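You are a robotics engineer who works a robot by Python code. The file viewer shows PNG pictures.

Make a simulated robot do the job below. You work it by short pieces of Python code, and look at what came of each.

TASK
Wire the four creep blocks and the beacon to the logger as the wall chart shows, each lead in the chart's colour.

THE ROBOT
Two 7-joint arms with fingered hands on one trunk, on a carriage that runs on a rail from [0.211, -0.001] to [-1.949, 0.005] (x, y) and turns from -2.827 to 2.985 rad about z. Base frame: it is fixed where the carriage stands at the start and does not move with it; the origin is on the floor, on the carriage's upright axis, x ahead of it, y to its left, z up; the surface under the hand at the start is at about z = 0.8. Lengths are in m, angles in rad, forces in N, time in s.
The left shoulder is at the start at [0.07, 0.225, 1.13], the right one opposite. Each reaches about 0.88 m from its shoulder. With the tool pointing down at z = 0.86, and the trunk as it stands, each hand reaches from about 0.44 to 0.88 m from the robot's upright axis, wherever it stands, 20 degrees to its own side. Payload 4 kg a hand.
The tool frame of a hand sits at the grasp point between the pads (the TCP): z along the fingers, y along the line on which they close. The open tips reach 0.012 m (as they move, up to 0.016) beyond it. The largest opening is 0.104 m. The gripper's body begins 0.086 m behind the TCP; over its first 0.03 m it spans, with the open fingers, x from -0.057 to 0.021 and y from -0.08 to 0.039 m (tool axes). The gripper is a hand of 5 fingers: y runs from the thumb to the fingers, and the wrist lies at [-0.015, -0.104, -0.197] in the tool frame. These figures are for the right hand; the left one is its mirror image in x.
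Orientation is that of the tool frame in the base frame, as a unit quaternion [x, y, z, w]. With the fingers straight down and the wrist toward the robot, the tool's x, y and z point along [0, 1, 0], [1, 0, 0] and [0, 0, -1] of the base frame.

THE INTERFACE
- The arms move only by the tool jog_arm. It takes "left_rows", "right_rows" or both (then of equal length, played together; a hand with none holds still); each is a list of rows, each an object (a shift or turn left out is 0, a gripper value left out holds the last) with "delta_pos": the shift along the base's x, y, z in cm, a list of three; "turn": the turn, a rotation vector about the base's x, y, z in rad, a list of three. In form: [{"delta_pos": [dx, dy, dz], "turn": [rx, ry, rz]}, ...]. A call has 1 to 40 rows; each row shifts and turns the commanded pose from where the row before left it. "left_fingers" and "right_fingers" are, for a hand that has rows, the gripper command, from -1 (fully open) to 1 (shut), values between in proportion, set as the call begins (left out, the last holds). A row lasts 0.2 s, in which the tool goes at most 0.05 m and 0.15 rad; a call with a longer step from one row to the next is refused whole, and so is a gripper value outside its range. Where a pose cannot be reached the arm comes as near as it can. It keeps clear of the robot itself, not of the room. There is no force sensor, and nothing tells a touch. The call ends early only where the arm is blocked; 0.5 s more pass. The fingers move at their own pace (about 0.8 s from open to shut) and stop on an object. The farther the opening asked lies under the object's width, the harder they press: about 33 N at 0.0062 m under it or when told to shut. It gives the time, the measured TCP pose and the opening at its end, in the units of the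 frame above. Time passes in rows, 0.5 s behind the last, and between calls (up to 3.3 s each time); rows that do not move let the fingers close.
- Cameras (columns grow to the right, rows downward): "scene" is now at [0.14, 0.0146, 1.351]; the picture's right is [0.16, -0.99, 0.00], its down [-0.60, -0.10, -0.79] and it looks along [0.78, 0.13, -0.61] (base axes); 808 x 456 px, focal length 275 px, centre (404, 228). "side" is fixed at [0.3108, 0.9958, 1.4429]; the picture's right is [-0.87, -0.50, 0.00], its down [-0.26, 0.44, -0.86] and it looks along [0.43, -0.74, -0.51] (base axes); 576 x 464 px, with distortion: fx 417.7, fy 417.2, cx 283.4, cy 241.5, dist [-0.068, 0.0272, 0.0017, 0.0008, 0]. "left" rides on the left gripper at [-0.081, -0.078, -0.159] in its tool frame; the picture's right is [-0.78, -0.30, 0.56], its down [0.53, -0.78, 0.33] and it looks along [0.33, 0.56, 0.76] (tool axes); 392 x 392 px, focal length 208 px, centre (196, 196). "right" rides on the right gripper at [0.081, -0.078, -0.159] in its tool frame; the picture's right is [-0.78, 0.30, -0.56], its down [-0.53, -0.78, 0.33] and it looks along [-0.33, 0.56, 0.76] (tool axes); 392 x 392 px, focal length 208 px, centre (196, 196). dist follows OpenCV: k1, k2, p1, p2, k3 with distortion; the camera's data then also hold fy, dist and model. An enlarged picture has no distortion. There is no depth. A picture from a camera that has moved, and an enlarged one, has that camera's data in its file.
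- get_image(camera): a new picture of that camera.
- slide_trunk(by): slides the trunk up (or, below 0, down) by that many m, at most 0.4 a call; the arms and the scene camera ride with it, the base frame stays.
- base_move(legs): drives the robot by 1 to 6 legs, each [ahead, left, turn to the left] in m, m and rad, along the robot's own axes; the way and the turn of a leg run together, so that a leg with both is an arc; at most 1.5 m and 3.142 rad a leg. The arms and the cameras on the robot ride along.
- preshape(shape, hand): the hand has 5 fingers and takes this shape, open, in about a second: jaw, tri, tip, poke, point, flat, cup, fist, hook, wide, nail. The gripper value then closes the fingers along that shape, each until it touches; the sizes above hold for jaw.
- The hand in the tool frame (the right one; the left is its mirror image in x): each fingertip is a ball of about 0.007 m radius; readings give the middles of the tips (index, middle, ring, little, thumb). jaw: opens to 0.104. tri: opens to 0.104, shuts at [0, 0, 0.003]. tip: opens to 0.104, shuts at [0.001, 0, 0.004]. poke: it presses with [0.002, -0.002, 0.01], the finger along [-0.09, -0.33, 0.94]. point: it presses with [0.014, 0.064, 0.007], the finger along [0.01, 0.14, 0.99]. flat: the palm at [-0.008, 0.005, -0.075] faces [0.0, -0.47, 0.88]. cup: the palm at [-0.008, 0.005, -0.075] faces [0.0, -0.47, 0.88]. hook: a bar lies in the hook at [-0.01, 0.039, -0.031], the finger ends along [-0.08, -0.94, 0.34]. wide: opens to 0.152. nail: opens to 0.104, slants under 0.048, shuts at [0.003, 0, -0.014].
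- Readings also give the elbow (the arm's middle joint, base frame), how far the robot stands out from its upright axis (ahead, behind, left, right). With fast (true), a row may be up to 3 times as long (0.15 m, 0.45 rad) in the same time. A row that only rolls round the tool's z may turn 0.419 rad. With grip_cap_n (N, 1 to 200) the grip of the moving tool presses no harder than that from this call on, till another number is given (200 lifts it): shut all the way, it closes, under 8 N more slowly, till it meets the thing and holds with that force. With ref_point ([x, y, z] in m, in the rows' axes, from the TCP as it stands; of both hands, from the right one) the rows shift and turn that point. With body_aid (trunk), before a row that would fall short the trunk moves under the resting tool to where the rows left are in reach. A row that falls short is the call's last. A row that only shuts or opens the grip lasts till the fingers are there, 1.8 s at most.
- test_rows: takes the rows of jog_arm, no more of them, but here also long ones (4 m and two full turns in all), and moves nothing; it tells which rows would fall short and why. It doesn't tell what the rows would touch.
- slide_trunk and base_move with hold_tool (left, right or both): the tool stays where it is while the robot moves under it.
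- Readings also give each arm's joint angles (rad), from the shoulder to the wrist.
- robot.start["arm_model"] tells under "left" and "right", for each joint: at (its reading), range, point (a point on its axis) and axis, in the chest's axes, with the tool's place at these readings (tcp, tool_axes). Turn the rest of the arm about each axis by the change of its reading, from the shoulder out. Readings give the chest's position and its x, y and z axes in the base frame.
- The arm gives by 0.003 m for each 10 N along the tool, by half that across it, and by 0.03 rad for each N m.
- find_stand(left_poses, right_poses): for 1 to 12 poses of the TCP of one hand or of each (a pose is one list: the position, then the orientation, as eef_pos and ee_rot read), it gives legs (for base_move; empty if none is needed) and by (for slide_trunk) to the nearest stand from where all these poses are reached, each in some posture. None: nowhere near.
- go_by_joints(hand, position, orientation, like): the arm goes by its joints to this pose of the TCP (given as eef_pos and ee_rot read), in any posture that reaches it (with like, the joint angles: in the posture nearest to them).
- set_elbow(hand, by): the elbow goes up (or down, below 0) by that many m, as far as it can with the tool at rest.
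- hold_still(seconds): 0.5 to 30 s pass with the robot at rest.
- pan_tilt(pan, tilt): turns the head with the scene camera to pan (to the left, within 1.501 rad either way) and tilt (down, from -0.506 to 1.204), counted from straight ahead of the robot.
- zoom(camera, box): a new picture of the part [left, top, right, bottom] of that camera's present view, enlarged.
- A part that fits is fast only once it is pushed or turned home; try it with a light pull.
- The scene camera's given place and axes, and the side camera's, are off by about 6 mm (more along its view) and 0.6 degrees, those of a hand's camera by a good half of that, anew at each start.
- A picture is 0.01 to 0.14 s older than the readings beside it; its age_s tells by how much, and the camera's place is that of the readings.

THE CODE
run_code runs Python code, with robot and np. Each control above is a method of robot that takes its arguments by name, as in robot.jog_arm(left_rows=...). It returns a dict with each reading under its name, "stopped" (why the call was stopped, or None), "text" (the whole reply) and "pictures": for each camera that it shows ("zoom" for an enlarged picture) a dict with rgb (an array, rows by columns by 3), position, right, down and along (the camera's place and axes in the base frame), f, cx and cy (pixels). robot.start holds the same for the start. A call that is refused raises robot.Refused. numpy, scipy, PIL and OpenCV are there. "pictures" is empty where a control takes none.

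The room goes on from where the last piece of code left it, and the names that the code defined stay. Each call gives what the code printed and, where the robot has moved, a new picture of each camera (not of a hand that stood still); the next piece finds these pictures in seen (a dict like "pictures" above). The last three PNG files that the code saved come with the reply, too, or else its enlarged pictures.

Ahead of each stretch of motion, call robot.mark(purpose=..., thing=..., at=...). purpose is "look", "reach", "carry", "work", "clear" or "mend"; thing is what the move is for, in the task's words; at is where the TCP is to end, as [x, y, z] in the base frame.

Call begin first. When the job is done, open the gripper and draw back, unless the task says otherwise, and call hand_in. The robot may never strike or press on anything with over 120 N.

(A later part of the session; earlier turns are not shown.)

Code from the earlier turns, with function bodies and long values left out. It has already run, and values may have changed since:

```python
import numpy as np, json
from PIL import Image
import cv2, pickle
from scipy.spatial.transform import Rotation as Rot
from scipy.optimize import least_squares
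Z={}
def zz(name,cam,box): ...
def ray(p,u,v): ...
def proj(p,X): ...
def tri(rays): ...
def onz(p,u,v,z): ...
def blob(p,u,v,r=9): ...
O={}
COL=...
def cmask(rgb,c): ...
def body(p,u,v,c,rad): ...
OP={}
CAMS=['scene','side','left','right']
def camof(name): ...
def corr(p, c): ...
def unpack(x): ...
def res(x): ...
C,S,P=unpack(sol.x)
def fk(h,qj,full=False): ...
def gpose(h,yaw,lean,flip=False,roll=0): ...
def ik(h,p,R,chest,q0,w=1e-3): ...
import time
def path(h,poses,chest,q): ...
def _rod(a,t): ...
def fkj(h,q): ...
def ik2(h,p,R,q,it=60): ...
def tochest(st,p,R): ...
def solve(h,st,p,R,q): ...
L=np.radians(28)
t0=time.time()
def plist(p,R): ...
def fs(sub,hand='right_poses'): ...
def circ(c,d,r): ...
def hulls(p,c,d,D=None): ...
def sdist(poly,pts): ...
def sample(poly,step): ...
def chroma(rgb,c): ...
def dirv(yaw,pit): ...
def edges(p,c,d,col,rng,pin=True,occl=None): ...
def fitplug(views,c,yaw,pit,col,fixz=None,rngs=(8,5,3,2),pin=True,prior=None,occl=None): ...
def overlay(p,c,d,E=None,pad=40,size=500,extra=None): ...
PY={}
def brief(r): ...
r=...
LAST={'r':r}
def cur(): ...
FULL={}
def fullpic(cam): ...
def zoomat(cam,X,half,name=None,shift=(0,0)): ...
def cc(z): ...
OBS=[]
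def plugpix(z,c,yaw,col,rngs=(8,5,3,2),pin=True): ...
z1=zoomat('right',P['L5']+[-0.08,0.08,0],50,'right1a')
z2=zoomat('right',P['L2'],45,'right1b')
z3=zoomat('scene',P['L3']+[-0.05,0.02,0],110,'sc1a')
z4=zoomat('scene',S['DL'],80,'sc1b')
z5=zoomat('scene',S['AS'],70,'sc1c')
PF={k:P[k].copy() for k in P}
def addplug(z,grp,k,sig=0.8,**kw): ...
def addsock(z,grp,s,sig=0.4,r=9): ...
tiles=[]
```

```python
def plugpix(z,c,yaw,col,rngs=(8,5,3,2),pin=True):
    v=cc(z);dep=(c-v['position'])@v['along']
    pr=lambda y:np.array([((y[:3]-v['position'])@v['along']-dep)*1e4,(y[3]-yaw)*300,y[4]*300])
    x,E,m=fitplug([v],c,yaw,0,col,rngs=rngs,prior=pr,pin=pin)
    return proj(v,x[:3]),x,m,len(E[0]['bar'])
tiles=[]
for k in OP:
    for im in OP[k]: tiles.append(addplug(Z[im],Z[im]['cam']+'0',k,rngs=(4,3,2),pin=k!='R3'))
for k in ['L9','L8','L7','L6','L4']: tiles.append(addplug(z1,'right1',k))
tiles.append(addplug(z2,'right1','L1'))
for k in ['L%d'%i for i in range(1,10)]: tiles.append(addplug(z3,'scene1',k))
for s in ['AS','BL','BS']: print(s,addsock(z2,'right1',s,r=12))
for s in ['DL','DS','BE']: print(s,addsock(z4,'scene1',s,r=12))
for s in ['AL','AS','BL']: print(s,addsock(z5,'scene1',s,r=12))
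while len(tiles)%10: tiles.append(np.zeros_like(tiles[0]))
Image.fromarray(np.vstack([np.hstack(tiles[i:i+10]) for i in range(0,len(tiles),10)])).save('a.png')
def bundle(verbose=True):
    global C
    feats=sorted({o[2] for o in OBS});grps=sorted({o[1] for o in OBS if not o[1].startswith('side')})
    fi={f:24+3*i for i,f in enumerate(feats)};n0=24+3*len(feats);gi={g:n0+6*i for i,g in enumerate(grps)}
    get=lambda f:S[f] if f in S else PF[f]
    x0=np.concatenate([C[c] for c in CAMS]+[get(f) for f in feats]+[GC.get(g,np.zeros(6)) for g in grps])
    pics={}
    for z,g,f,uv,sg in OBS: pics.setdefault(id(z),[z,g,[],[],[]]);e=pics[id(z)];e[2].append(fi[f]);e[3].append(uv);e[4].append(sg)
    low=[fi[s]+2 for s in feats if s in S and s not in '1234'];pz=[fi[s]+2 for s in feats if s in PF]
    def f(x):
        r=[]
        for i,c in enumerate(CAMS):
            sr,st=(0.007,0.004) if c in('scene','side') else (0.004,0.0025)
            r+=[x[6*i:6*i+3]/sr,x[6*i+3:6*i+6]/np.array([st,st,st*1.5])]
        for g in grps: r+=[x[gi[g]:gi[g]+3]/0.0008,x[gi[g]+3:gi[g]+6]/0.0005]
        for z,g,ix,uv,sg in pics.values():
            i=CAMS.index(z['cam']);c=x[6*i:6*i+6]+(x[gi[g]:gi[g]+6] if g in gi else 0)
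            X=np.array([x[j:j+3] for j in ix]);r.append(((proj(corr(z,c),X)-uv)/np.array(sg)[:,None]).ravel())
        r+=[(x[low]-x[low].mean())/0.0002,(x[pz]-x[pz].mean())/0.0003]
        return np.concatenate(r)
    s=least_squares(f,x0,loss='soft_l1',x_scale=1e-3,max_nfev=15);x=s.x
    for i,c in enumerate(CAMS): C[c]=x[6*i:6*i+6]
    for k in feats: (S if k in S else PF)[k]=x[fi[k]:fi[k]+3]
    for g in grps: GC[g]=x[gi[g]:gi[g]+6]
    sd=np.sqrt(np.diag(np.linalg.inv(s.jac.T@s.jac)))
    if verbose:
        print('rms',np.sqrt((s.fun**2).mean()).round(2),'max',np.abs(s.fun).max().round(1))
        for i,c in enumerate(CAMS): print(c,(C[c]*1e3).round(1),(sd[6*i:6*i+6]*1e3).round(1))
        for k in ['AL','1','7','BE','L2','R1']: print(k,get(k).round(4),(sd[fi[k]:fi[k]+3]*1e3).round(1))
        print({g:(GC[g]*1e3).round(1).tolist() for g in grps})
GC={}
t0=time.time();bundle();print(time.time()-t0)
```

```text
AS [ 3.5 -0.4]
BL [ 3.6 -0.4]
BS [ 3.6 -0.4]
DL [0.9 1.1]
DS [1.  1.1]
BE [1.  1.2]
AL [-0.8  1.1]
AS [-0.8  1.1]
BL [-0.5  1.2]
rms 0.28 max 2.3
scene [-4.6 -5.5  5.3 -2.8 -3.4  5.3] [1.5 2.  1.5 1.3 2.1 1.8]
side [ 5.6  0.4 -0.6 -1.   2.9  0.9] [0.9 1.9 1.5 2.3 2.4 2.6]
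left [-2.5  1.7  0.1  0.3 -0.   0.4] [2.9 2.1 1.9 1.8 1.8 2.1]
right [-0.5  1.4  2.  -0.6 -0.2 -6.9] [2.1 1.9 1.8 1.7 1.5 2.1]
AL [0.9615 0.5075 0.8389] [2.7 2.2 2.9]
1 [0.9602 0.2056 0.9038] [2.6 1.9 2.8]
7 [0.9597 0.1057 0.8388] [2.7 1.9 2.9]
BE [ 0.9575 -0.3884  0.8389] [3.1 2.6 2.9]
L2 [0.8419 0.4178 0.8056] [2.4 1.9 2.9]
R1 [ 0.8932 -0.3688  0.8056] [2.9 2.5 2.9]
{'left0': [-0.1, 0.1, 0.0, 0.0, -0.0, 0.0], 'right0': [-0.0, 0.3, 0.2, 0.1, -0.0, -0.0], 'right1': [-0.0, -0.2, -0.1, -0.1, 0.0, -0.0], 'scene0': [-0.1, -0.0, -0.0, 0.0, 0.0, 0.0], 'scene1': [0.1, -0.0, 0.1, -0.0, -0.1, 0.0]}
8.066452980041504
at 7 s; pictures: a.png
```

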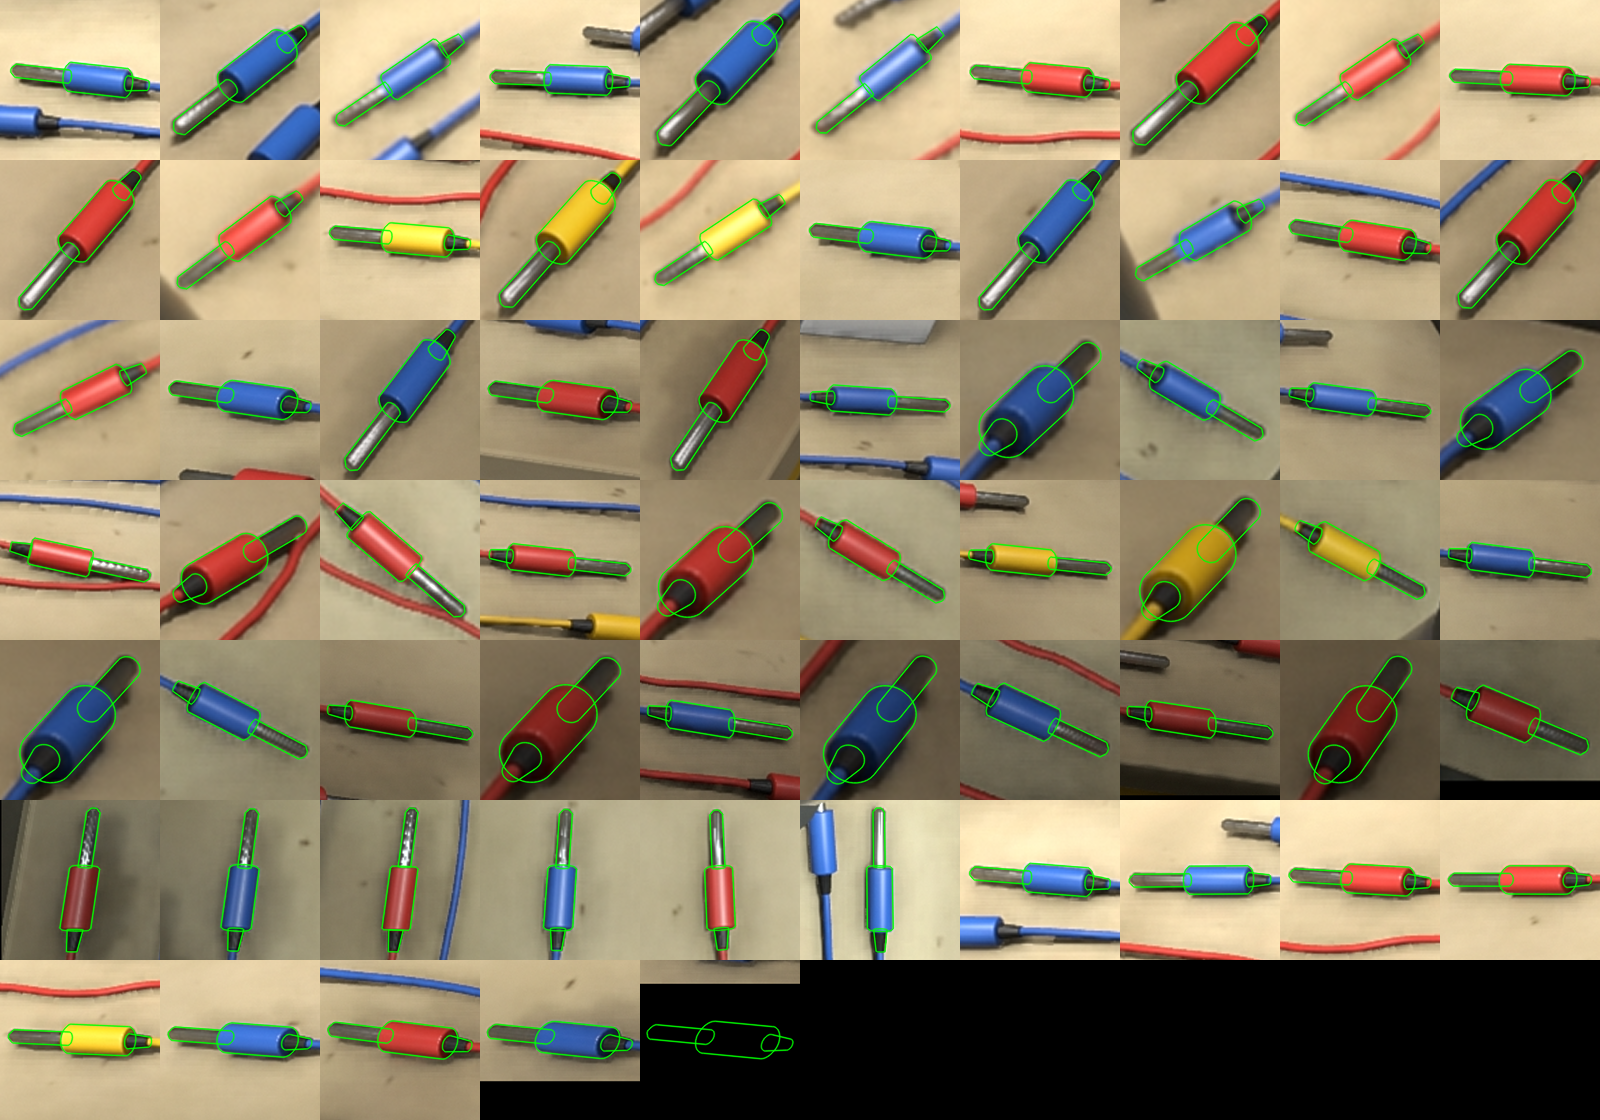

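```python
OBS[:]=[o for o in OBS if not(o[1]=='scene1' and o[2]=='L9')]
from scipy.spatial.transform import Slerp,RotationSpline
from scipy.interpolate import PchipInterpolator
GT=np.array([0.001,0,0.004])
CMD={}
CMD['p'],CMD['R']=cur()
def gval(g): return float(np.clip(1-2*g/0.104,-1,1))
def mkrows(way,vmax=0.04,wmax=0.12,start=None,ease=True):
    # smooth path through the waypoints (TCP position, rotation), from the commanded pose
    p0,R0=start or (CMD['p'],CMD['R'])
    ps=np.array([p0]+[w[0] for w in way]);Rs=Rot.from_matrix(np.array([R0]+[w[1] for w in way]))
    seg=np.maximum(np.linalg.norm(np.diff(ps,axis=0),axis=1)/vmax,(Rs[1:]*Rs[:-1].inv()).magnitude()/wmax)+1e-6
    s=np.r_[0,np.cumsum(seg)]
    fp=PchipInterpolator(s,ps) if len(s)>2 else (lambda t:ps[0]+np.outer(t/s[-1],ps[1]-ps[0]))
    fR=Slerp(s,Rs)
    n=max(1,int(np.ceil(s[-1]-1e-3)))
    while True:
        w=np.ones(n)
        if ease and n>=4: w[0]=w[-1]=0.45;w[1]=w[-2]=0.85
        t=np.r_[0,np.cumsum(w)]/w.sum()*s[-1];t=np.clip(t,0,s[-1])
        pp=fp(t);RR=fR(t);dp=np.diff(pp,axis=0);dr=(RR[1:]*RR[:-1].inv()).as_rotvec()
        if np.linalg.norm(dp,axis=1).max()<=min(0.049,vmax*1.2) and np.linalg.norm(dr,axis=1).max()<=min(0.148,wmax*1.2): break
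        n+=1
    rows=[{'delta_pos':[float(v*100) for v in a],'turn':[float(v) for v in b]} for a,b in zip(dp,dr)]
    return rows,pp,RR.as_matrix()
def simarm(pp,RR):
    r=LAST['r'];A=np.array(r['chest axes']).T;o=np.array(r['chest position']);q=np.array(r['right_joint angles']);out=[]
    for p,R in zip(pp,RR):
        q,e,m,ps=ik2('right',A.T@(p-o),A.T@R,q,it=12)
        out.append((q,e,m,ps@A.T+o))
    return out
def test(way,**kw):
    rows,pp,RR=mkrows(way,**kw);t=robot.test_rows(right_rows=rows);print(len(rows),'rows:',t['text'].replace('\n',' | ')[:600])
    o=simarm(pp,RR);print('model: err %.4f margin %.2f elbow end'%(max(a[1] for a in o),min(a[2] for a in o)),o[-1][3][3].round(2),'q',o[-1][0].round(2))
    return t
def go(way,fingers=None,cap=None,tail=0,**kw):
    rows,pp,RR=mkrows(way,**kw);rows+=[{'delta_pos':[0,0,0]}]*tail
    a={}
    if fingers is not None: a['right_fingers']=fingers
    if cap is not None: a['grip_cap_n']=cap
    assert len(rows)<=40,len(rows)
    r=robot.jog_arm(right_rows=rows,**a);LAST['r']=r
    CMD['p'],CMD['R']=pp[-1],RR[-1]
    p,R=cur();err=(p-CMD['p'])*1e3;er=Rot.from_matrix(R@CMD['R'].T).as_rotvec()*1e3
    print('t',r['t'],len(rows),'rows; stopped',r['stopped'],'pos',p,'err mm',err.round(1),'mrad',er.round(0),'gap',r['right_finger_gap'],'q',r['right_joint angles'],'elbow',r['right_elbow'],'chest z',r['chest position'][2])
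    if r['stopped']: print(r['text'])
    return r
def tcpfor(g,R): return np.array(g)-R@GT
Rg=gpose('right',PY['L2'],L)
way=[(tcpfor(PF['L2']+[0,0,0.05],Rg),Rg)]
t=test(way);print(t.keys())
```

```text
13 rows: every row is in reach | right fingertips at the last pose, as now bent (base frame): [[0.899, 0.423, 0.858], [0.841, 0.386, 0.896], [0.839, 0.368, 0.896], [0.839, 0.355, 0.897], [0.782, 0.411, 0.857]]
model: err 0.0000 margin 0.28 elbow end [ 0.78 -0.01  1.11] q [ 1.41  1.21 -1.69  1.75 -2.48  1.06 -1.  ]
dict_keys(['stopped', 'text', 'every row is in reach', 'right fingertips at the last pose, as now bent (base frame)', 'pictures'])
at 7 s; pictures: scene, side
```

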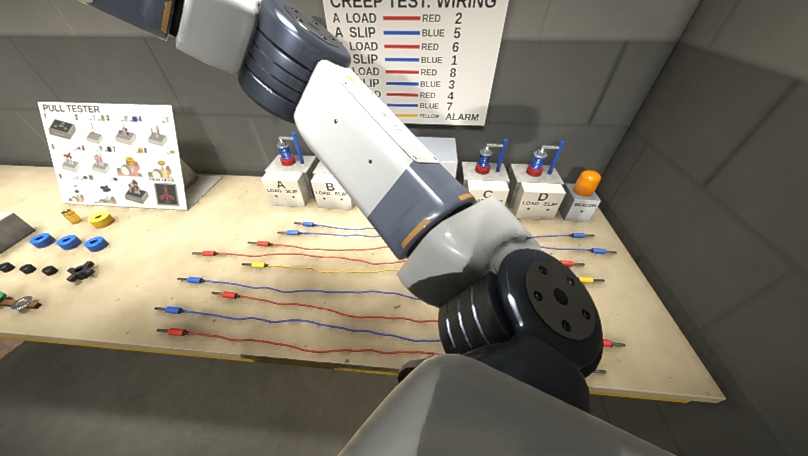

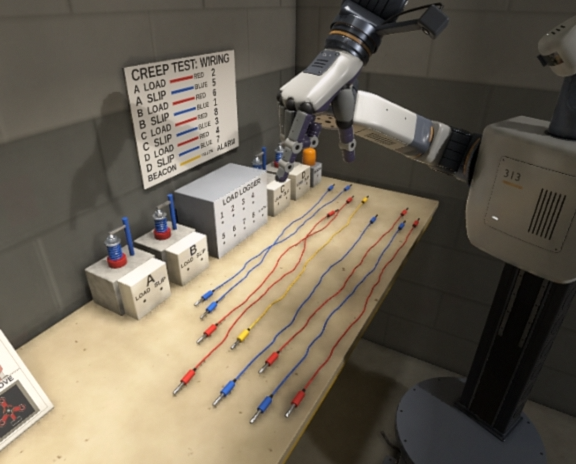

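```python
robot.mark(purpose='reach',thing='blue lead',at=tcpfor(PF['L2'],Rg).round(3).tolist())
r=go(way,fingers=gval(0.030));print(r['right_fingertips'])
for c in ('scene','right','side'): fullpic(c)
z1=zoomat('right',PF['L2'],50,'right2a');z2=zoomat('side',PF['L2']+[0,0,0.04],60,'side2a');z3=zoomat('scene',PF['L2']+[0,0,0.03],70,'sc2a')
Image.fromarray(z1['rgb']).resize((784,784),Image.BICUBIC).save('a.png');Image.fromarray(z2['rgb']).save('b.png');Image.fromarray(z3['rgb']).save('c.png')
```

```text
t 10.4 13 rows; stopped None pos [0.8415 0.4174 0.8583] err mm [-0.7  2.4 -0.3] mrad [-3.  2.  3.] gap 0.0277 q [1.136, 1.194, -1.333, 1.744, -2.515, 1.129, -1.107] elbow [0.7784, -0.0136, 1.0756] chest z 1.1308
[[-0.0002, 0.0214, 0.0037], [-0.0092, -0.003, -0.0468], [-0.0247, -0.0073, -0.0561], [-0.0373, -0.0083, -0.0624], [-0.0009, -0.0228, 0.0035]]
at 10 s; pictures: scene, right, side, a.png, b.png, c.png
```

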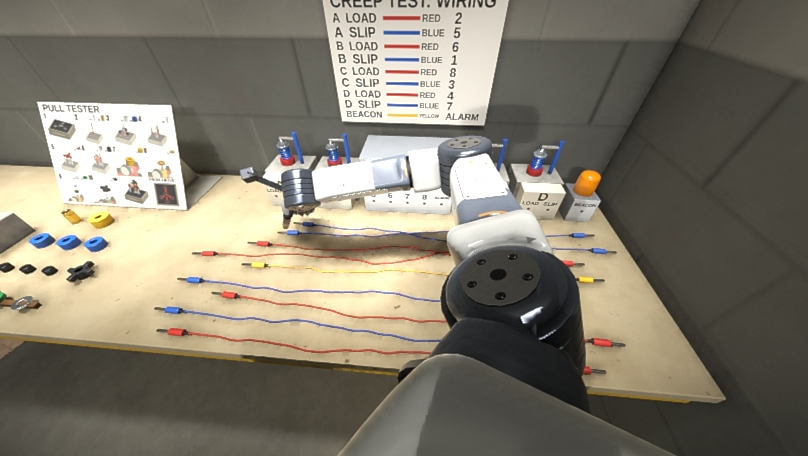

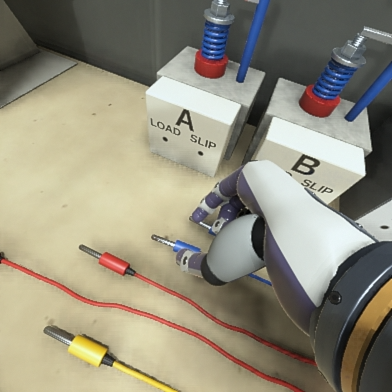

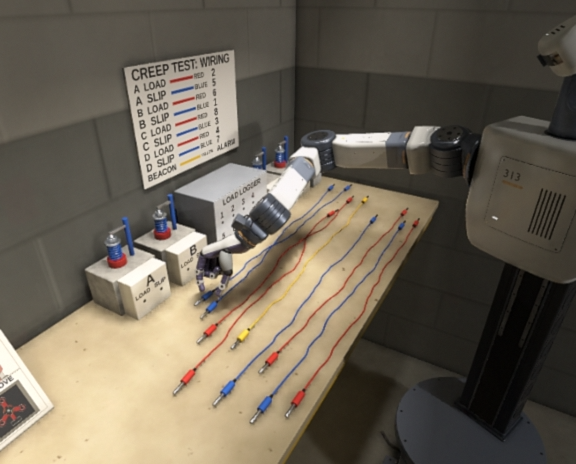

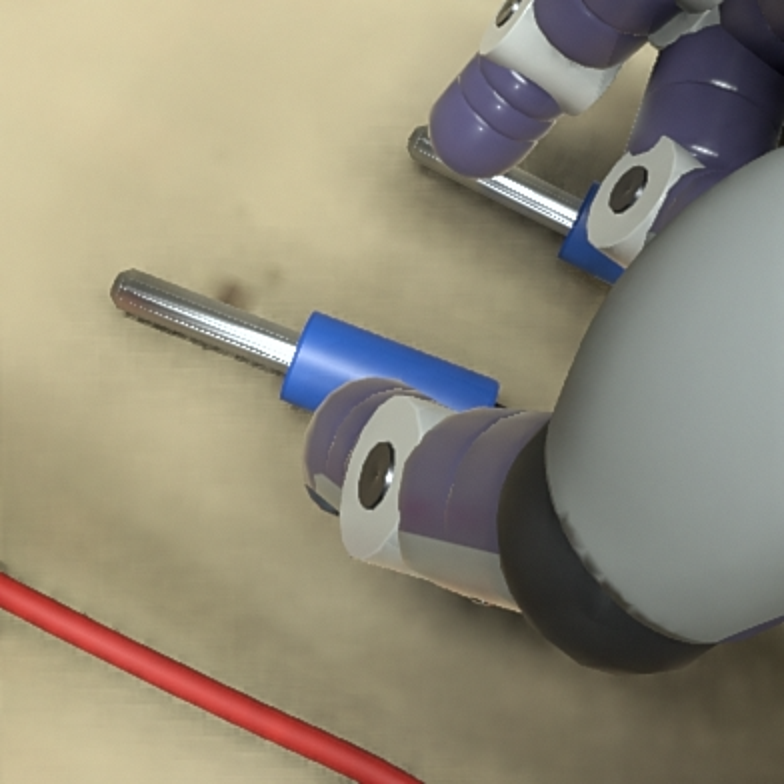

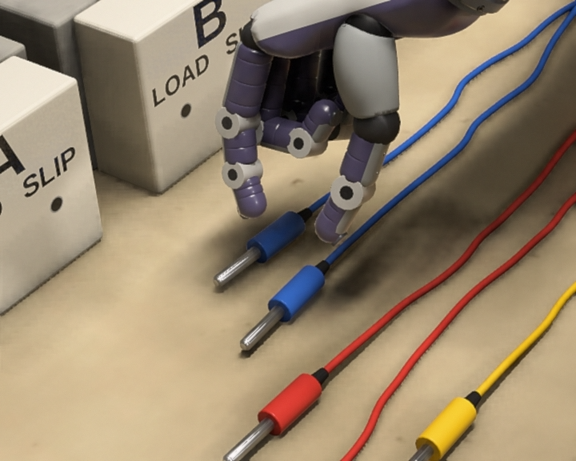

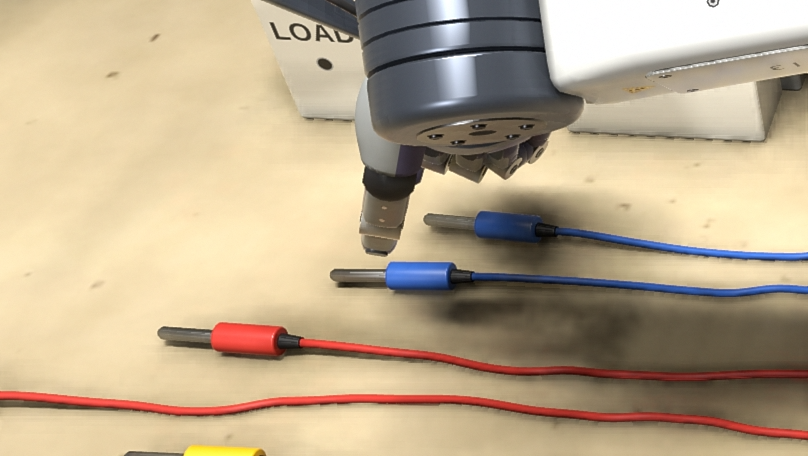

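```python
z4=zoomat('right',S['AS']+[0,0.027,0],34,'right2b');z5=zoomat('right',PF['L3'],36,'right2c');z6=zoomat('right',PF['L5'],50,'right2d')
tiles=[addplug(z5,'right2','L3',sig=1.2,rngs=(20,10,5,3)),addplug(z6,'right2','L5',sig=1.2,rngs=(20,10,5,3)),addplug(z1,'right2','L2',sig=1.5,rngs=(15,8,5,3))]
for s in ['AL','AS']: print(s,addsock(z4,'right2',s,r=26,sig=0.6))
bundle()
def tips(r=None):
    r=r or LAST['r'];p=np.array(r['right_eef_pos']);R=Rot.from_quat(r['right_ee_rot']).as_matrix()
    return np.array(r['right_fingertips'])@R.T+p
def drawtips(z,sc=2):
    v=cc(z);im=cv2.resize(z['rgb'],None,fx=sc,fy=sc,interpolation=cv2.INTER_CUBIC)
    for X in tips()[[0,4]]:
        uv=proj(v,X)*sc;rad=0.007*v['f']/((X-v['position'])@v['along'])*sc
        cv2.circle(im,tuple(np.round(uv*8).astype(int)),int(rad*8),(0,255,0),1,cv2.LINE_AA,3)
    return im
z7=zoomat('side',tips()[[0,4]].mean(0),48)
Image.fromarray(np.hstack(tiles)).save('a.png');Image.fromarray(drawtips(z1)).save('b.png');Image.fromarray(drawtips(z7)).save('c.png')
```

```text
AL [-1.8  2.2]
AS [-2.6  1.8]
rms 0.28 max 2.3
scene [-4.8 -5.5  5.1 -2.9 -3.4  5.6] [1.5 1.5 1.2 1.3 1.6 1.6]
side [ 5.6  0.1 -0.9 -1.6  3.7 -0.1] [0.9 1.5 1.2 1.8 1.9 1.5]
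left [-2.8  1.7 -0.1 -0.   0.   1. ] [2.7 2.  1.6 1.5 1.8 1.8]
right [-0.3  1.1  1.6 -0.4 -0.8 -6.5] [1.8 1.5 1.3 1.3 1.1 1.9]
AL [0.9624 0.5085 0.8378] [1.6 1.2 2.2]
1 [0.9612 0.2061 0.9028] [1.6 1.2 2.1]
7 [0.9608 0.1061 0.8377] [1.6 1.2 2.2]
BE [ 0.9588 -0.3888  0.8378] [1.9 1.7 2.2]
L2 [0.8425 0.4184 0.8045] [1.5 1.1 2.2]
R1 [ 0.8944 -0.3692  0.8044] [1.9 1.7 2.2]
{'left0': [-0.1, 0.1, -0.0, -0.0, 0.0, 0.0], 'right0': [-0.1, 0.3, 0.2, 0.1, 0.0, 0.0], 'right1': [0.1, -0.2, -0.0, -0.1, 0.0, 0.0], 'right2': [0.1, -0.1, -0.1, 0.0, -0.1, -0.1], 'scene0': [-0.2, -0.0, -0.0, 0.0, 0.1, -0.1], 'scene1': [0.1, -0.0, 0.1, -0.1, -0.1, 0.1]}
at 10 s; pictures: a.png, b.png, c.png
```

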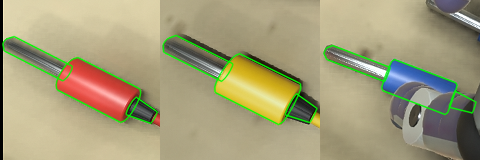

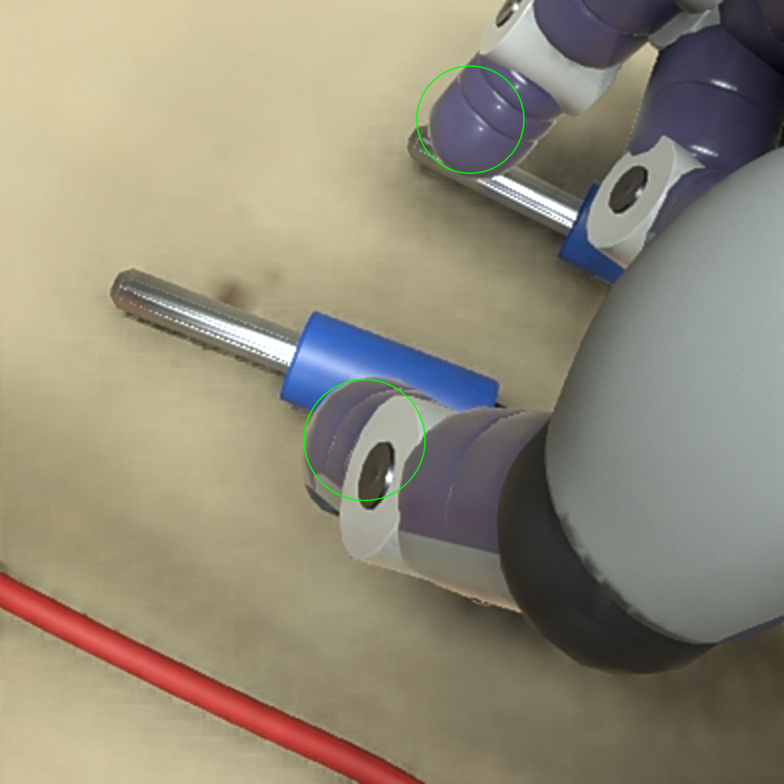

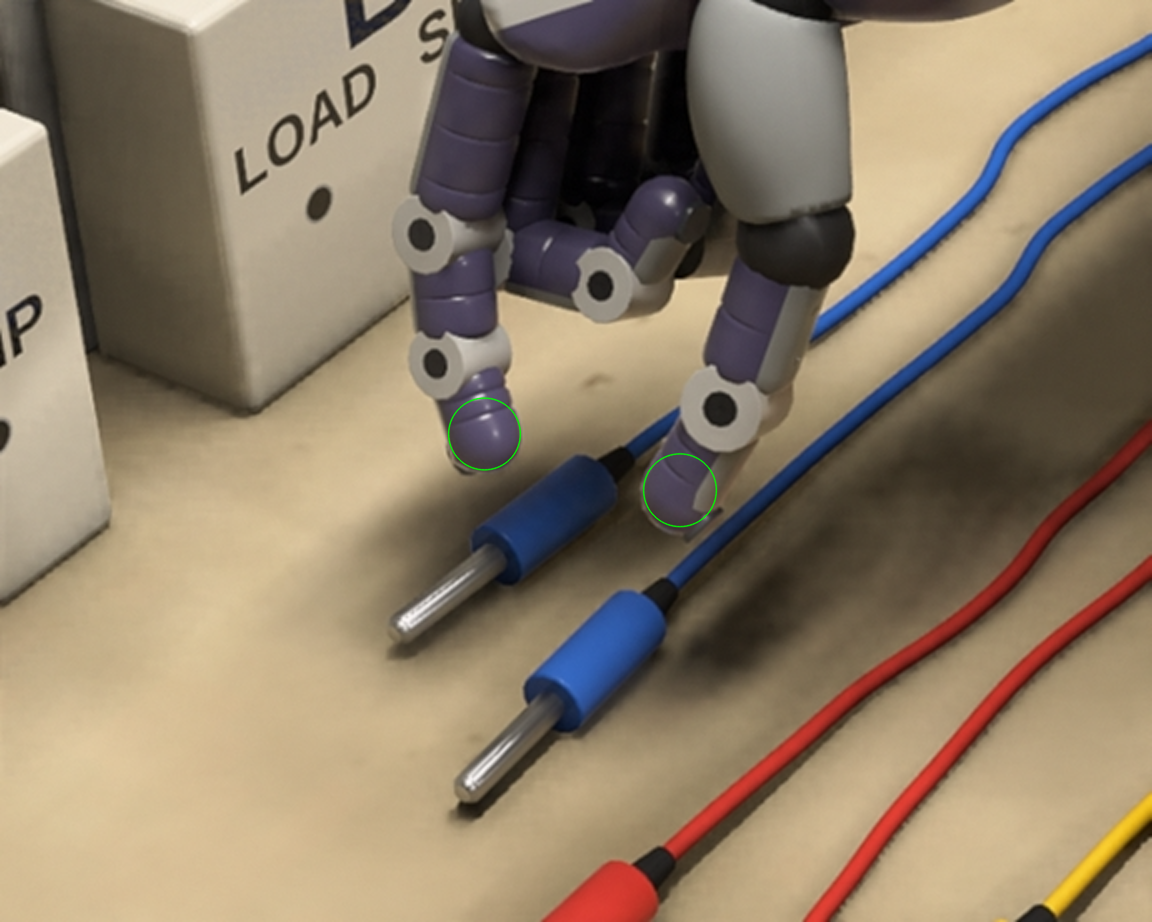

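```python
def camM(p):
    M=np.stack([p['right'],p['down'],p['along']],1);U,_,Vt=np.linalg.svd(M);return U@Vt
def mount(p,pos,quat):
    R=Rot.from_quat(quat).as_matrix()
    return R.T@(p['position']-pos),R.T@camM(p)
ms=[mount(robot.start['pictures']['right'],robot.start['right_eef_pos'],robot.start['right_ee_rot']),mount(Z['right1a'],[0.5333, 0.5276, 1.2506],[0.191, 0.982, 0.0, -0.001]),mount(Z['right2a'],r['right_eef_pos'],r['right_ee_rot'])]
for a,M in ms: print(a.round(4),Rot.from_matrix(M).as_rotvec().round(4))
t=robot.test_rows(right_rows=[{'delta_pos':[0,0,0]}]);print(t['text']);print(tips().round(4))
print(r['text'])
print(CMD['p'])
```

```text
[ 0.0802 -0.0777 -0.1574] [-0.6727  0.6711  2.5052]
[ 0.0827 -0.0792 -0.1587] [-0.6785  0.6714  2.5044]
[ 0.0795 -0.0782 -0.1592] [-0.6743  0.6695  2.5087]
every row is in reach
right fingertips at the last pose, as now bent (base frame): [[0.863, 0.42, 0.855], [0.841, 0.386, 0.896], [0.839, 0.367, 0.897], [0.839, 0.354, 0.896], [0.818, 0.415, 0.856]]
[[0.8626 0.421  0.8549]
 [0.8415 0.3873 0.8954]
 [0.8389 0.3689 0.8964]
 [0.8393 0.3548 0.8961]
 [0.8187 0.4161 0.8548]]
t: 10.4
left_eef_pos: [0.0542, 0.6059, 1.1992]
left_ee_rot: [0.19, 0.982, 0.0, 0.0]
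left_finger_gap: 0.1039
left_shape: jaw
left_fingertips: [[-0.0052, 0.0579, 0.0028], [0.0117, 0.0587, 0.0036], [0.028, 0.0595, -0.0001], [0.0426, 0.0572, -0.0201], [-0.0003, -0.0587, 0.0023]]
left_joint angles: [1.491, 0.995, -0.529, 1.754, 1.246, -2.011, 0.487]
left_elbow: [-0.1589, 0.4348, 1.1293]
right_eef_pos: [0.8415, 0.4174, 0.8583]
right_ee_rot: [0.653, 0.718, 0.161, -0.179]
right_finger_gap: 0.0277
right_shape: tip
right_fingertips: [[-0.0002, 0.0214, 0.0037], [-0.0092, -0.003, -0.0468], [-0.0247, -0.0073, -0.0561], [-0.0373, -0.0083, -0.0624], [-0.0009, -0.0228, 0.0035]]
right_joint angles: [1.136, 1.194, -1.333, 1.744, -2.515, 1.129, -1.107]
right_elbow: [0.7784, -0.0136, 1.0756]
right joints allow a turn about the tool's z of: [4.887, -1.047]
trunk travel left (down, up): [-0.625, 0.315]
robot x, y, heading: [0.2117, -0.002, 1.187]
stands out: [0.647, 1.004, 2.253, 0.604]
chest position: [0.2084, 0.0003, 1.1308]
chest axes: [[0.3754, 0.9269, -0.0001], [-0.9269, 0.3754, 0.0001], [0.0001, 0.0, 1.0]]
head pan, tilt: [-1.1, 0.752]
[0.84218725 0.41501743 0.85864811]
at 10 s; pictures: scene, side
```

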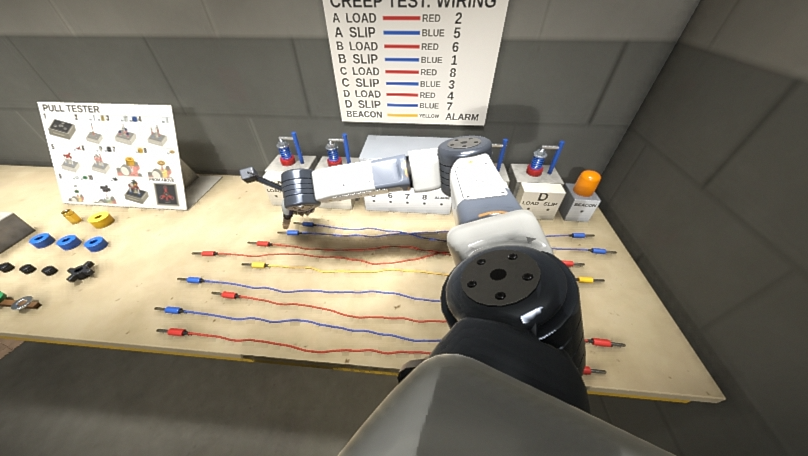

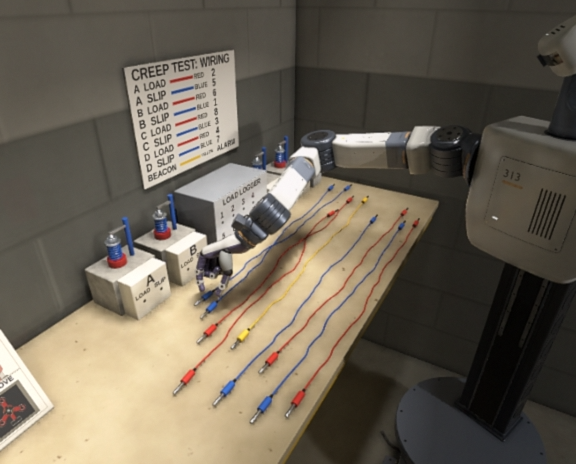

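```python
MS=list(ms)
TM=np.array([0.081,-0.078,-0.159]);RM=Rot.from_rotvec([Rot.from_matrix(M).as_rotvec() for a,M in MS]).mean().as_matrix()
def hand(p=None):
    p=p or FULL['right'];R=camM(p)@RM.T;return p['position']-R@TM,R
def refresh():
    for c in ('scene','right','side'): fullpic(c)
def sync():
    CMD['p'],CMD['R']=hand()
def go(way,fingers=None,cap=None,tail=0,**kw):
    rows,pp,RR=mkrows(way,**kw);rows+=[{'delta_pos':[0,0,0]}]*tail
    a={}
    if fingers is not None: a['right_fingers']=fingers
    if cap is not None: a['grip_cap_n']=cap
    assert len(rows)<=40,len(rows)
    r=robot.jog_arm(right_rows=rows,**a);LAST['r']=r
    CMD['p'],CMD['R']=pp[-1],RR[-1]
    fullpic('right')
    MS.append(mount(FULL['right'],r['right_eef_pos'],r['right_ee_rot']))
    p,R=hand();err=(p-CMD['p'])*1e3;er=Rot.from_matrix(R@CMD['R'].T).as_rotvec()*1e3
    print('t',r['t'],len(rows),'rows; stopped',r['stopped'],'pos',p.round(4),'err mm',err.round(1),'mrad',er.round(0),'gap',r['right_finger_gap'],'\n   q',r['right_joint angles'],'elbow',r['right_elbow'],'chest z',r['chest position'][2],'tips',r['right_fingertips'][0],r['right_fingertips'][4])
    if r['stopped']: print(r['text'])
    return r
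def tips():
    p,R=hand();return np.array(LAST['r']['right_fingertips'])@R.T+p
print(hand()[0],CMD['p'],Rot.from_matrix(hand()[1]@CMD['R'].T).as_rotvec())
sync()
GT=np.array([0.0,-0.0005,0.0037])
x,E,m=fitplug([cc(z1),cc(z2),cc(z3)],PF['L2'],PY['L2'],0,'b',fixz=0.8045,rngs=(6,4,3));print(x,m)
Rg=gpose('right',x[3],L)
r=go([(tcpfor([x[0],x[1],0.8045],Rg),Rg)],vmax=0.015)
refresh();print(tips()[[0,4]].round(4))
z1=zoomat('right',PF['L2'],50);z2=zoomat('side',PF['L2'],48);z3=zoomat('scene',PF['L2'],68)
Image.fromarray(drawtips(z1)).save('a.png');Image.fromarray(drawtips(z2)).save('b.png');Image.fromarray(z3['rgb']).save('c.png')
```

```text
[0.84109649 0.41605874 0.85763821] [0.84218725 0.41501743 0.85864811] [-0.00156957  0.00428458  0.00158297]
[8.42254956e-01 4.18359711e-01 8.04501109e-01 1.63989493e+00
 8.67700122e-05] 0.5048481087525402
t 11.6 4 rows; stopped None pos [0.842  0.4163 0.8133] err mm [-0.9 -0.3  5.5] mrad [ 2. -5.  2.] gap 0.0278 
   q [1.056, 1.15, -1.358, 1.686, -2.613, 1.077, -1.016] elbow [0.7756, -0.0052, 1.0581] chest z 1.1303 tips [-0.0002, 0.0214, 0.0037] [-0.0009, -0.0228, 0.0035]
[[0.8632 0.4194 0.81  ]
 [0.8192 0.4156 0.8096]]
at 12 s; pictures: scene, right, side, a.png, b.png, c.png
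```

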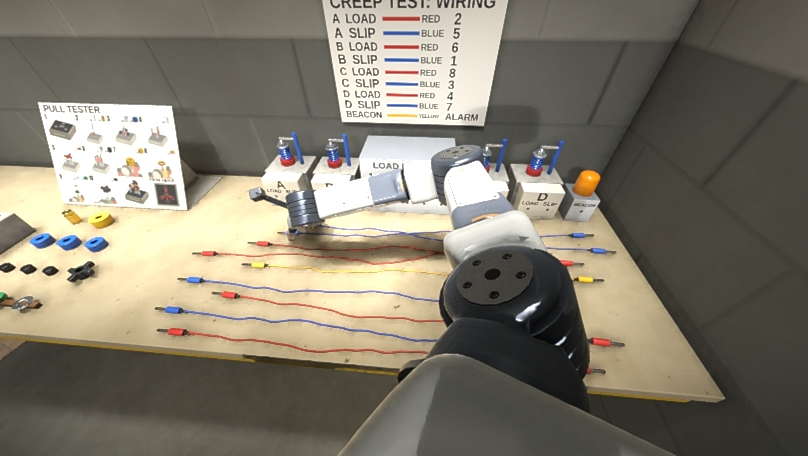

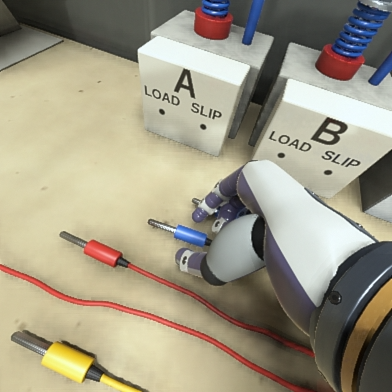

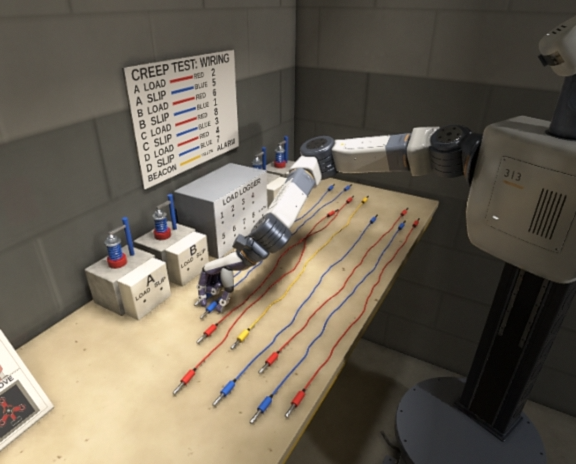

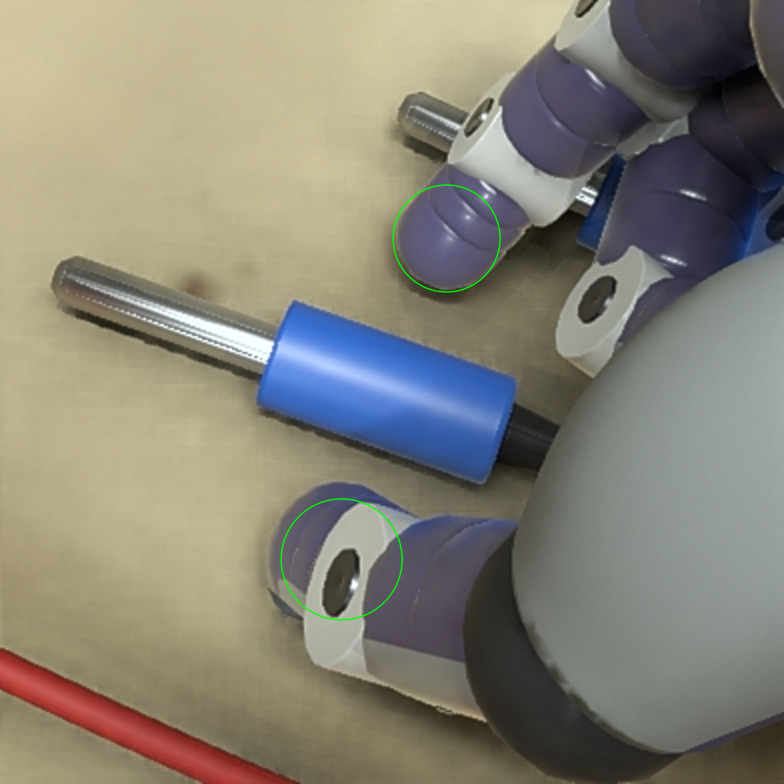

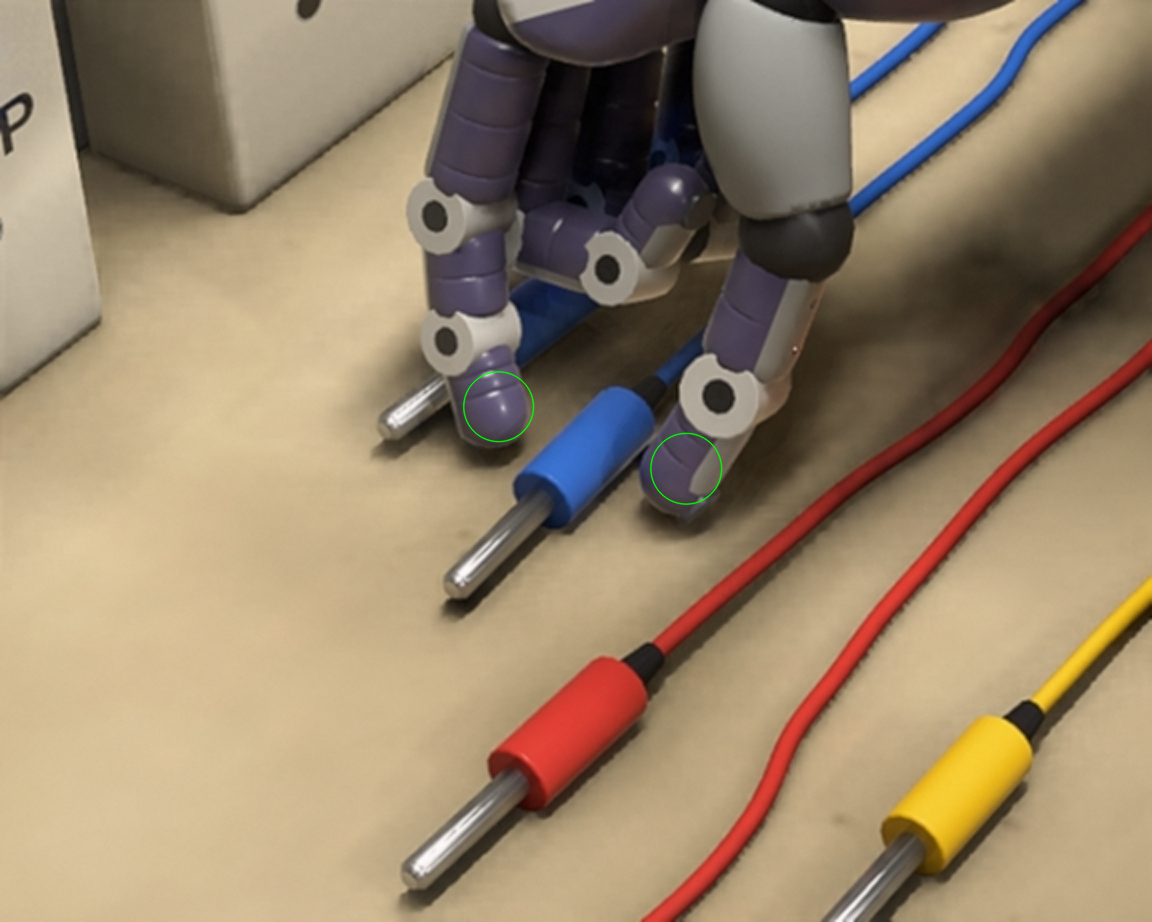

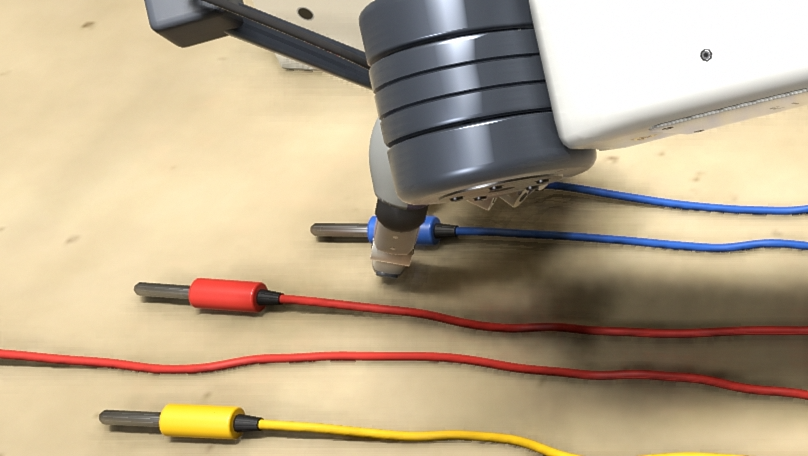

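```python
print(r['right_eef_pos'],r['t'])
g=robot.get_image(camera='right');print({k:v for k,v in g.items() if k not in('pictures',)})
refresh();print(hand()[0].round(4),CMD['p'].round(4))
z1=zoomat('right',PF['L2'],50);z2=zoomat('side',PF['L2'],48);z3=zoomat('scene',PF['L2'],68)
x,E,m=fitplug([cc(z1),cc(z2)],PF['L2'],1.64,0,'b',rngs=(10,6,4,3));print(x,m)
Image.fromarray(np.hstack([overlay(cc(z),x[:3],dirv(*x[3:]),e,30,600) for z,e in zip((z1,z2),E)])).save('a.png')
t=robot.test_rows(right_rows=[{'delta_pos':[0,0,0]}]);print(t['text']);print(tips().round(4))
```

```text
[0.843, 0.418, 0.8137] 11.6
{'stopped': None, 'text': 'taken', 'taken': ''}
[0.842  0.4163 0.8133] [0.8429 0.4167 0.8078]
[0.84244794 0.41872067 0.80514003 1.66089761 0.01041662] 0.7565143927877529
every row is in reach
right fingertips at the last pose, as now bent (base frame): [[0.865, 0.42, 0.806], [0.842, 0.386, 0.846], [0.839, 0.368, 0.847], [0.839, 0.354, 0.847], [0.82, 0.416, 0.806]]
[[0.8632 0.4194 0.81  ]
 [0.841  0.386  0.8502]
 [0.838  0.3677 0.8511]
 [0.838  0.3536 0.8507]
 [0.8192 0.4156 0.8096]]
at 12 s; pictures: scene, side, a.png
```

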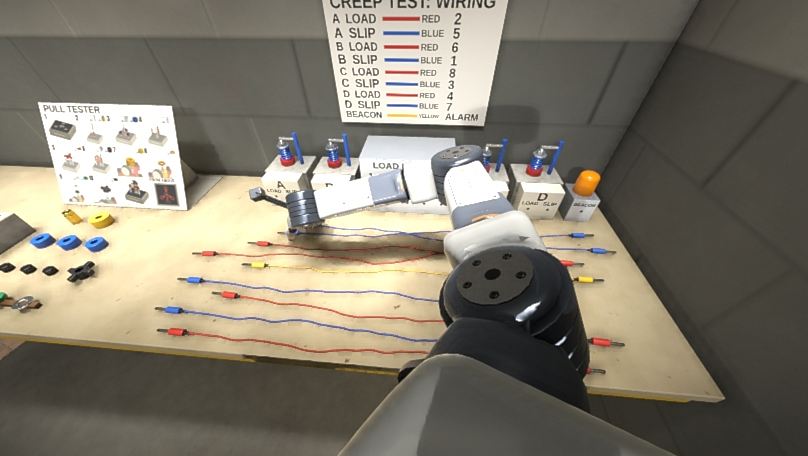

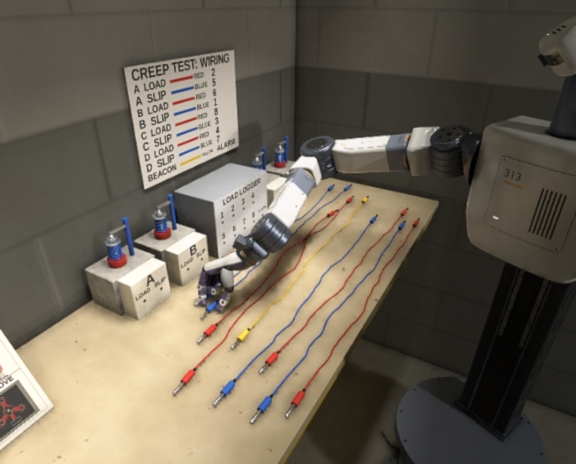

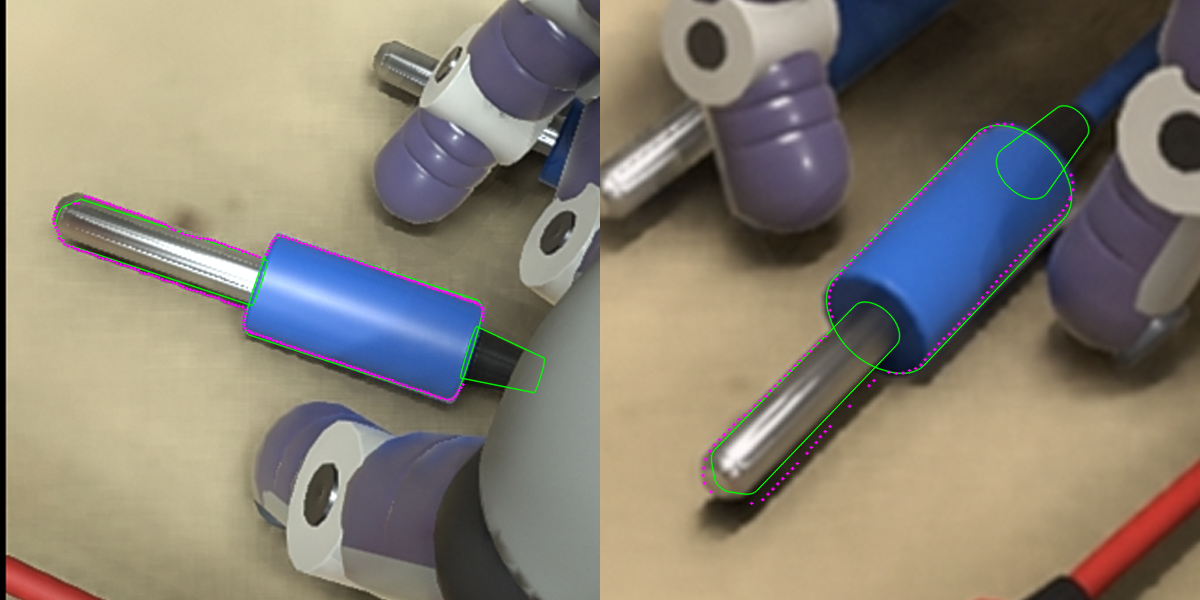

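```python
v1,v2,v3=cc(z1),cc(z2),cc(z3)
ph,Rh=hand()
for nm,a,b in [('mid DIP',(597,298),(607,268)),('idx DIP',(478,117),(445,341)),('thumb IP',(341,582),(718,398)),('idx ball',(447,240),(494,410))]:
    X,e=tri([ray(v1,a[0]/2,a[1]/2),ray(v2,b[0]/2,b[1]/2)]);print(nm,X.round(4),np.round(e,4),'tool',(Rh.T@(X-ph)).round(4))
T=tips()
a=zoomat('side',T[4],24);b=zoomat('scene',T[4],40);c=zoomat('right',T[4],24)
print(a['f'],b['f'],c['f'])
Image.fromarray(drawtips(a)).save('a.png');Image.fromarray(drawtips(b,1.5)).save('b.png');Image.fromarray(drawtips(c)).save('c.png')
```

```text
mid DIP [0.8484 0.3997 0.8373] [0. 0.] tool [-0.0037  0.0053 -0.0292]
idx DIP [0.8738 0.4211 0.8235] [0. 0.] tool [ 0.0069  0.0321 -0.0077]
thumb IP [0.8108 0.4138 0.8294] [0. 0.] tool [ 0.0074 -0.0312 -0.0145]
idx ball [0.8642 0.4194 0.8085] [0.0003 0.0003] tool [-0.001   0.0223  0.005 ]
4887.5 2778.1 1697.0
at 12 s; pictures: a.png, b.png, c.png
```

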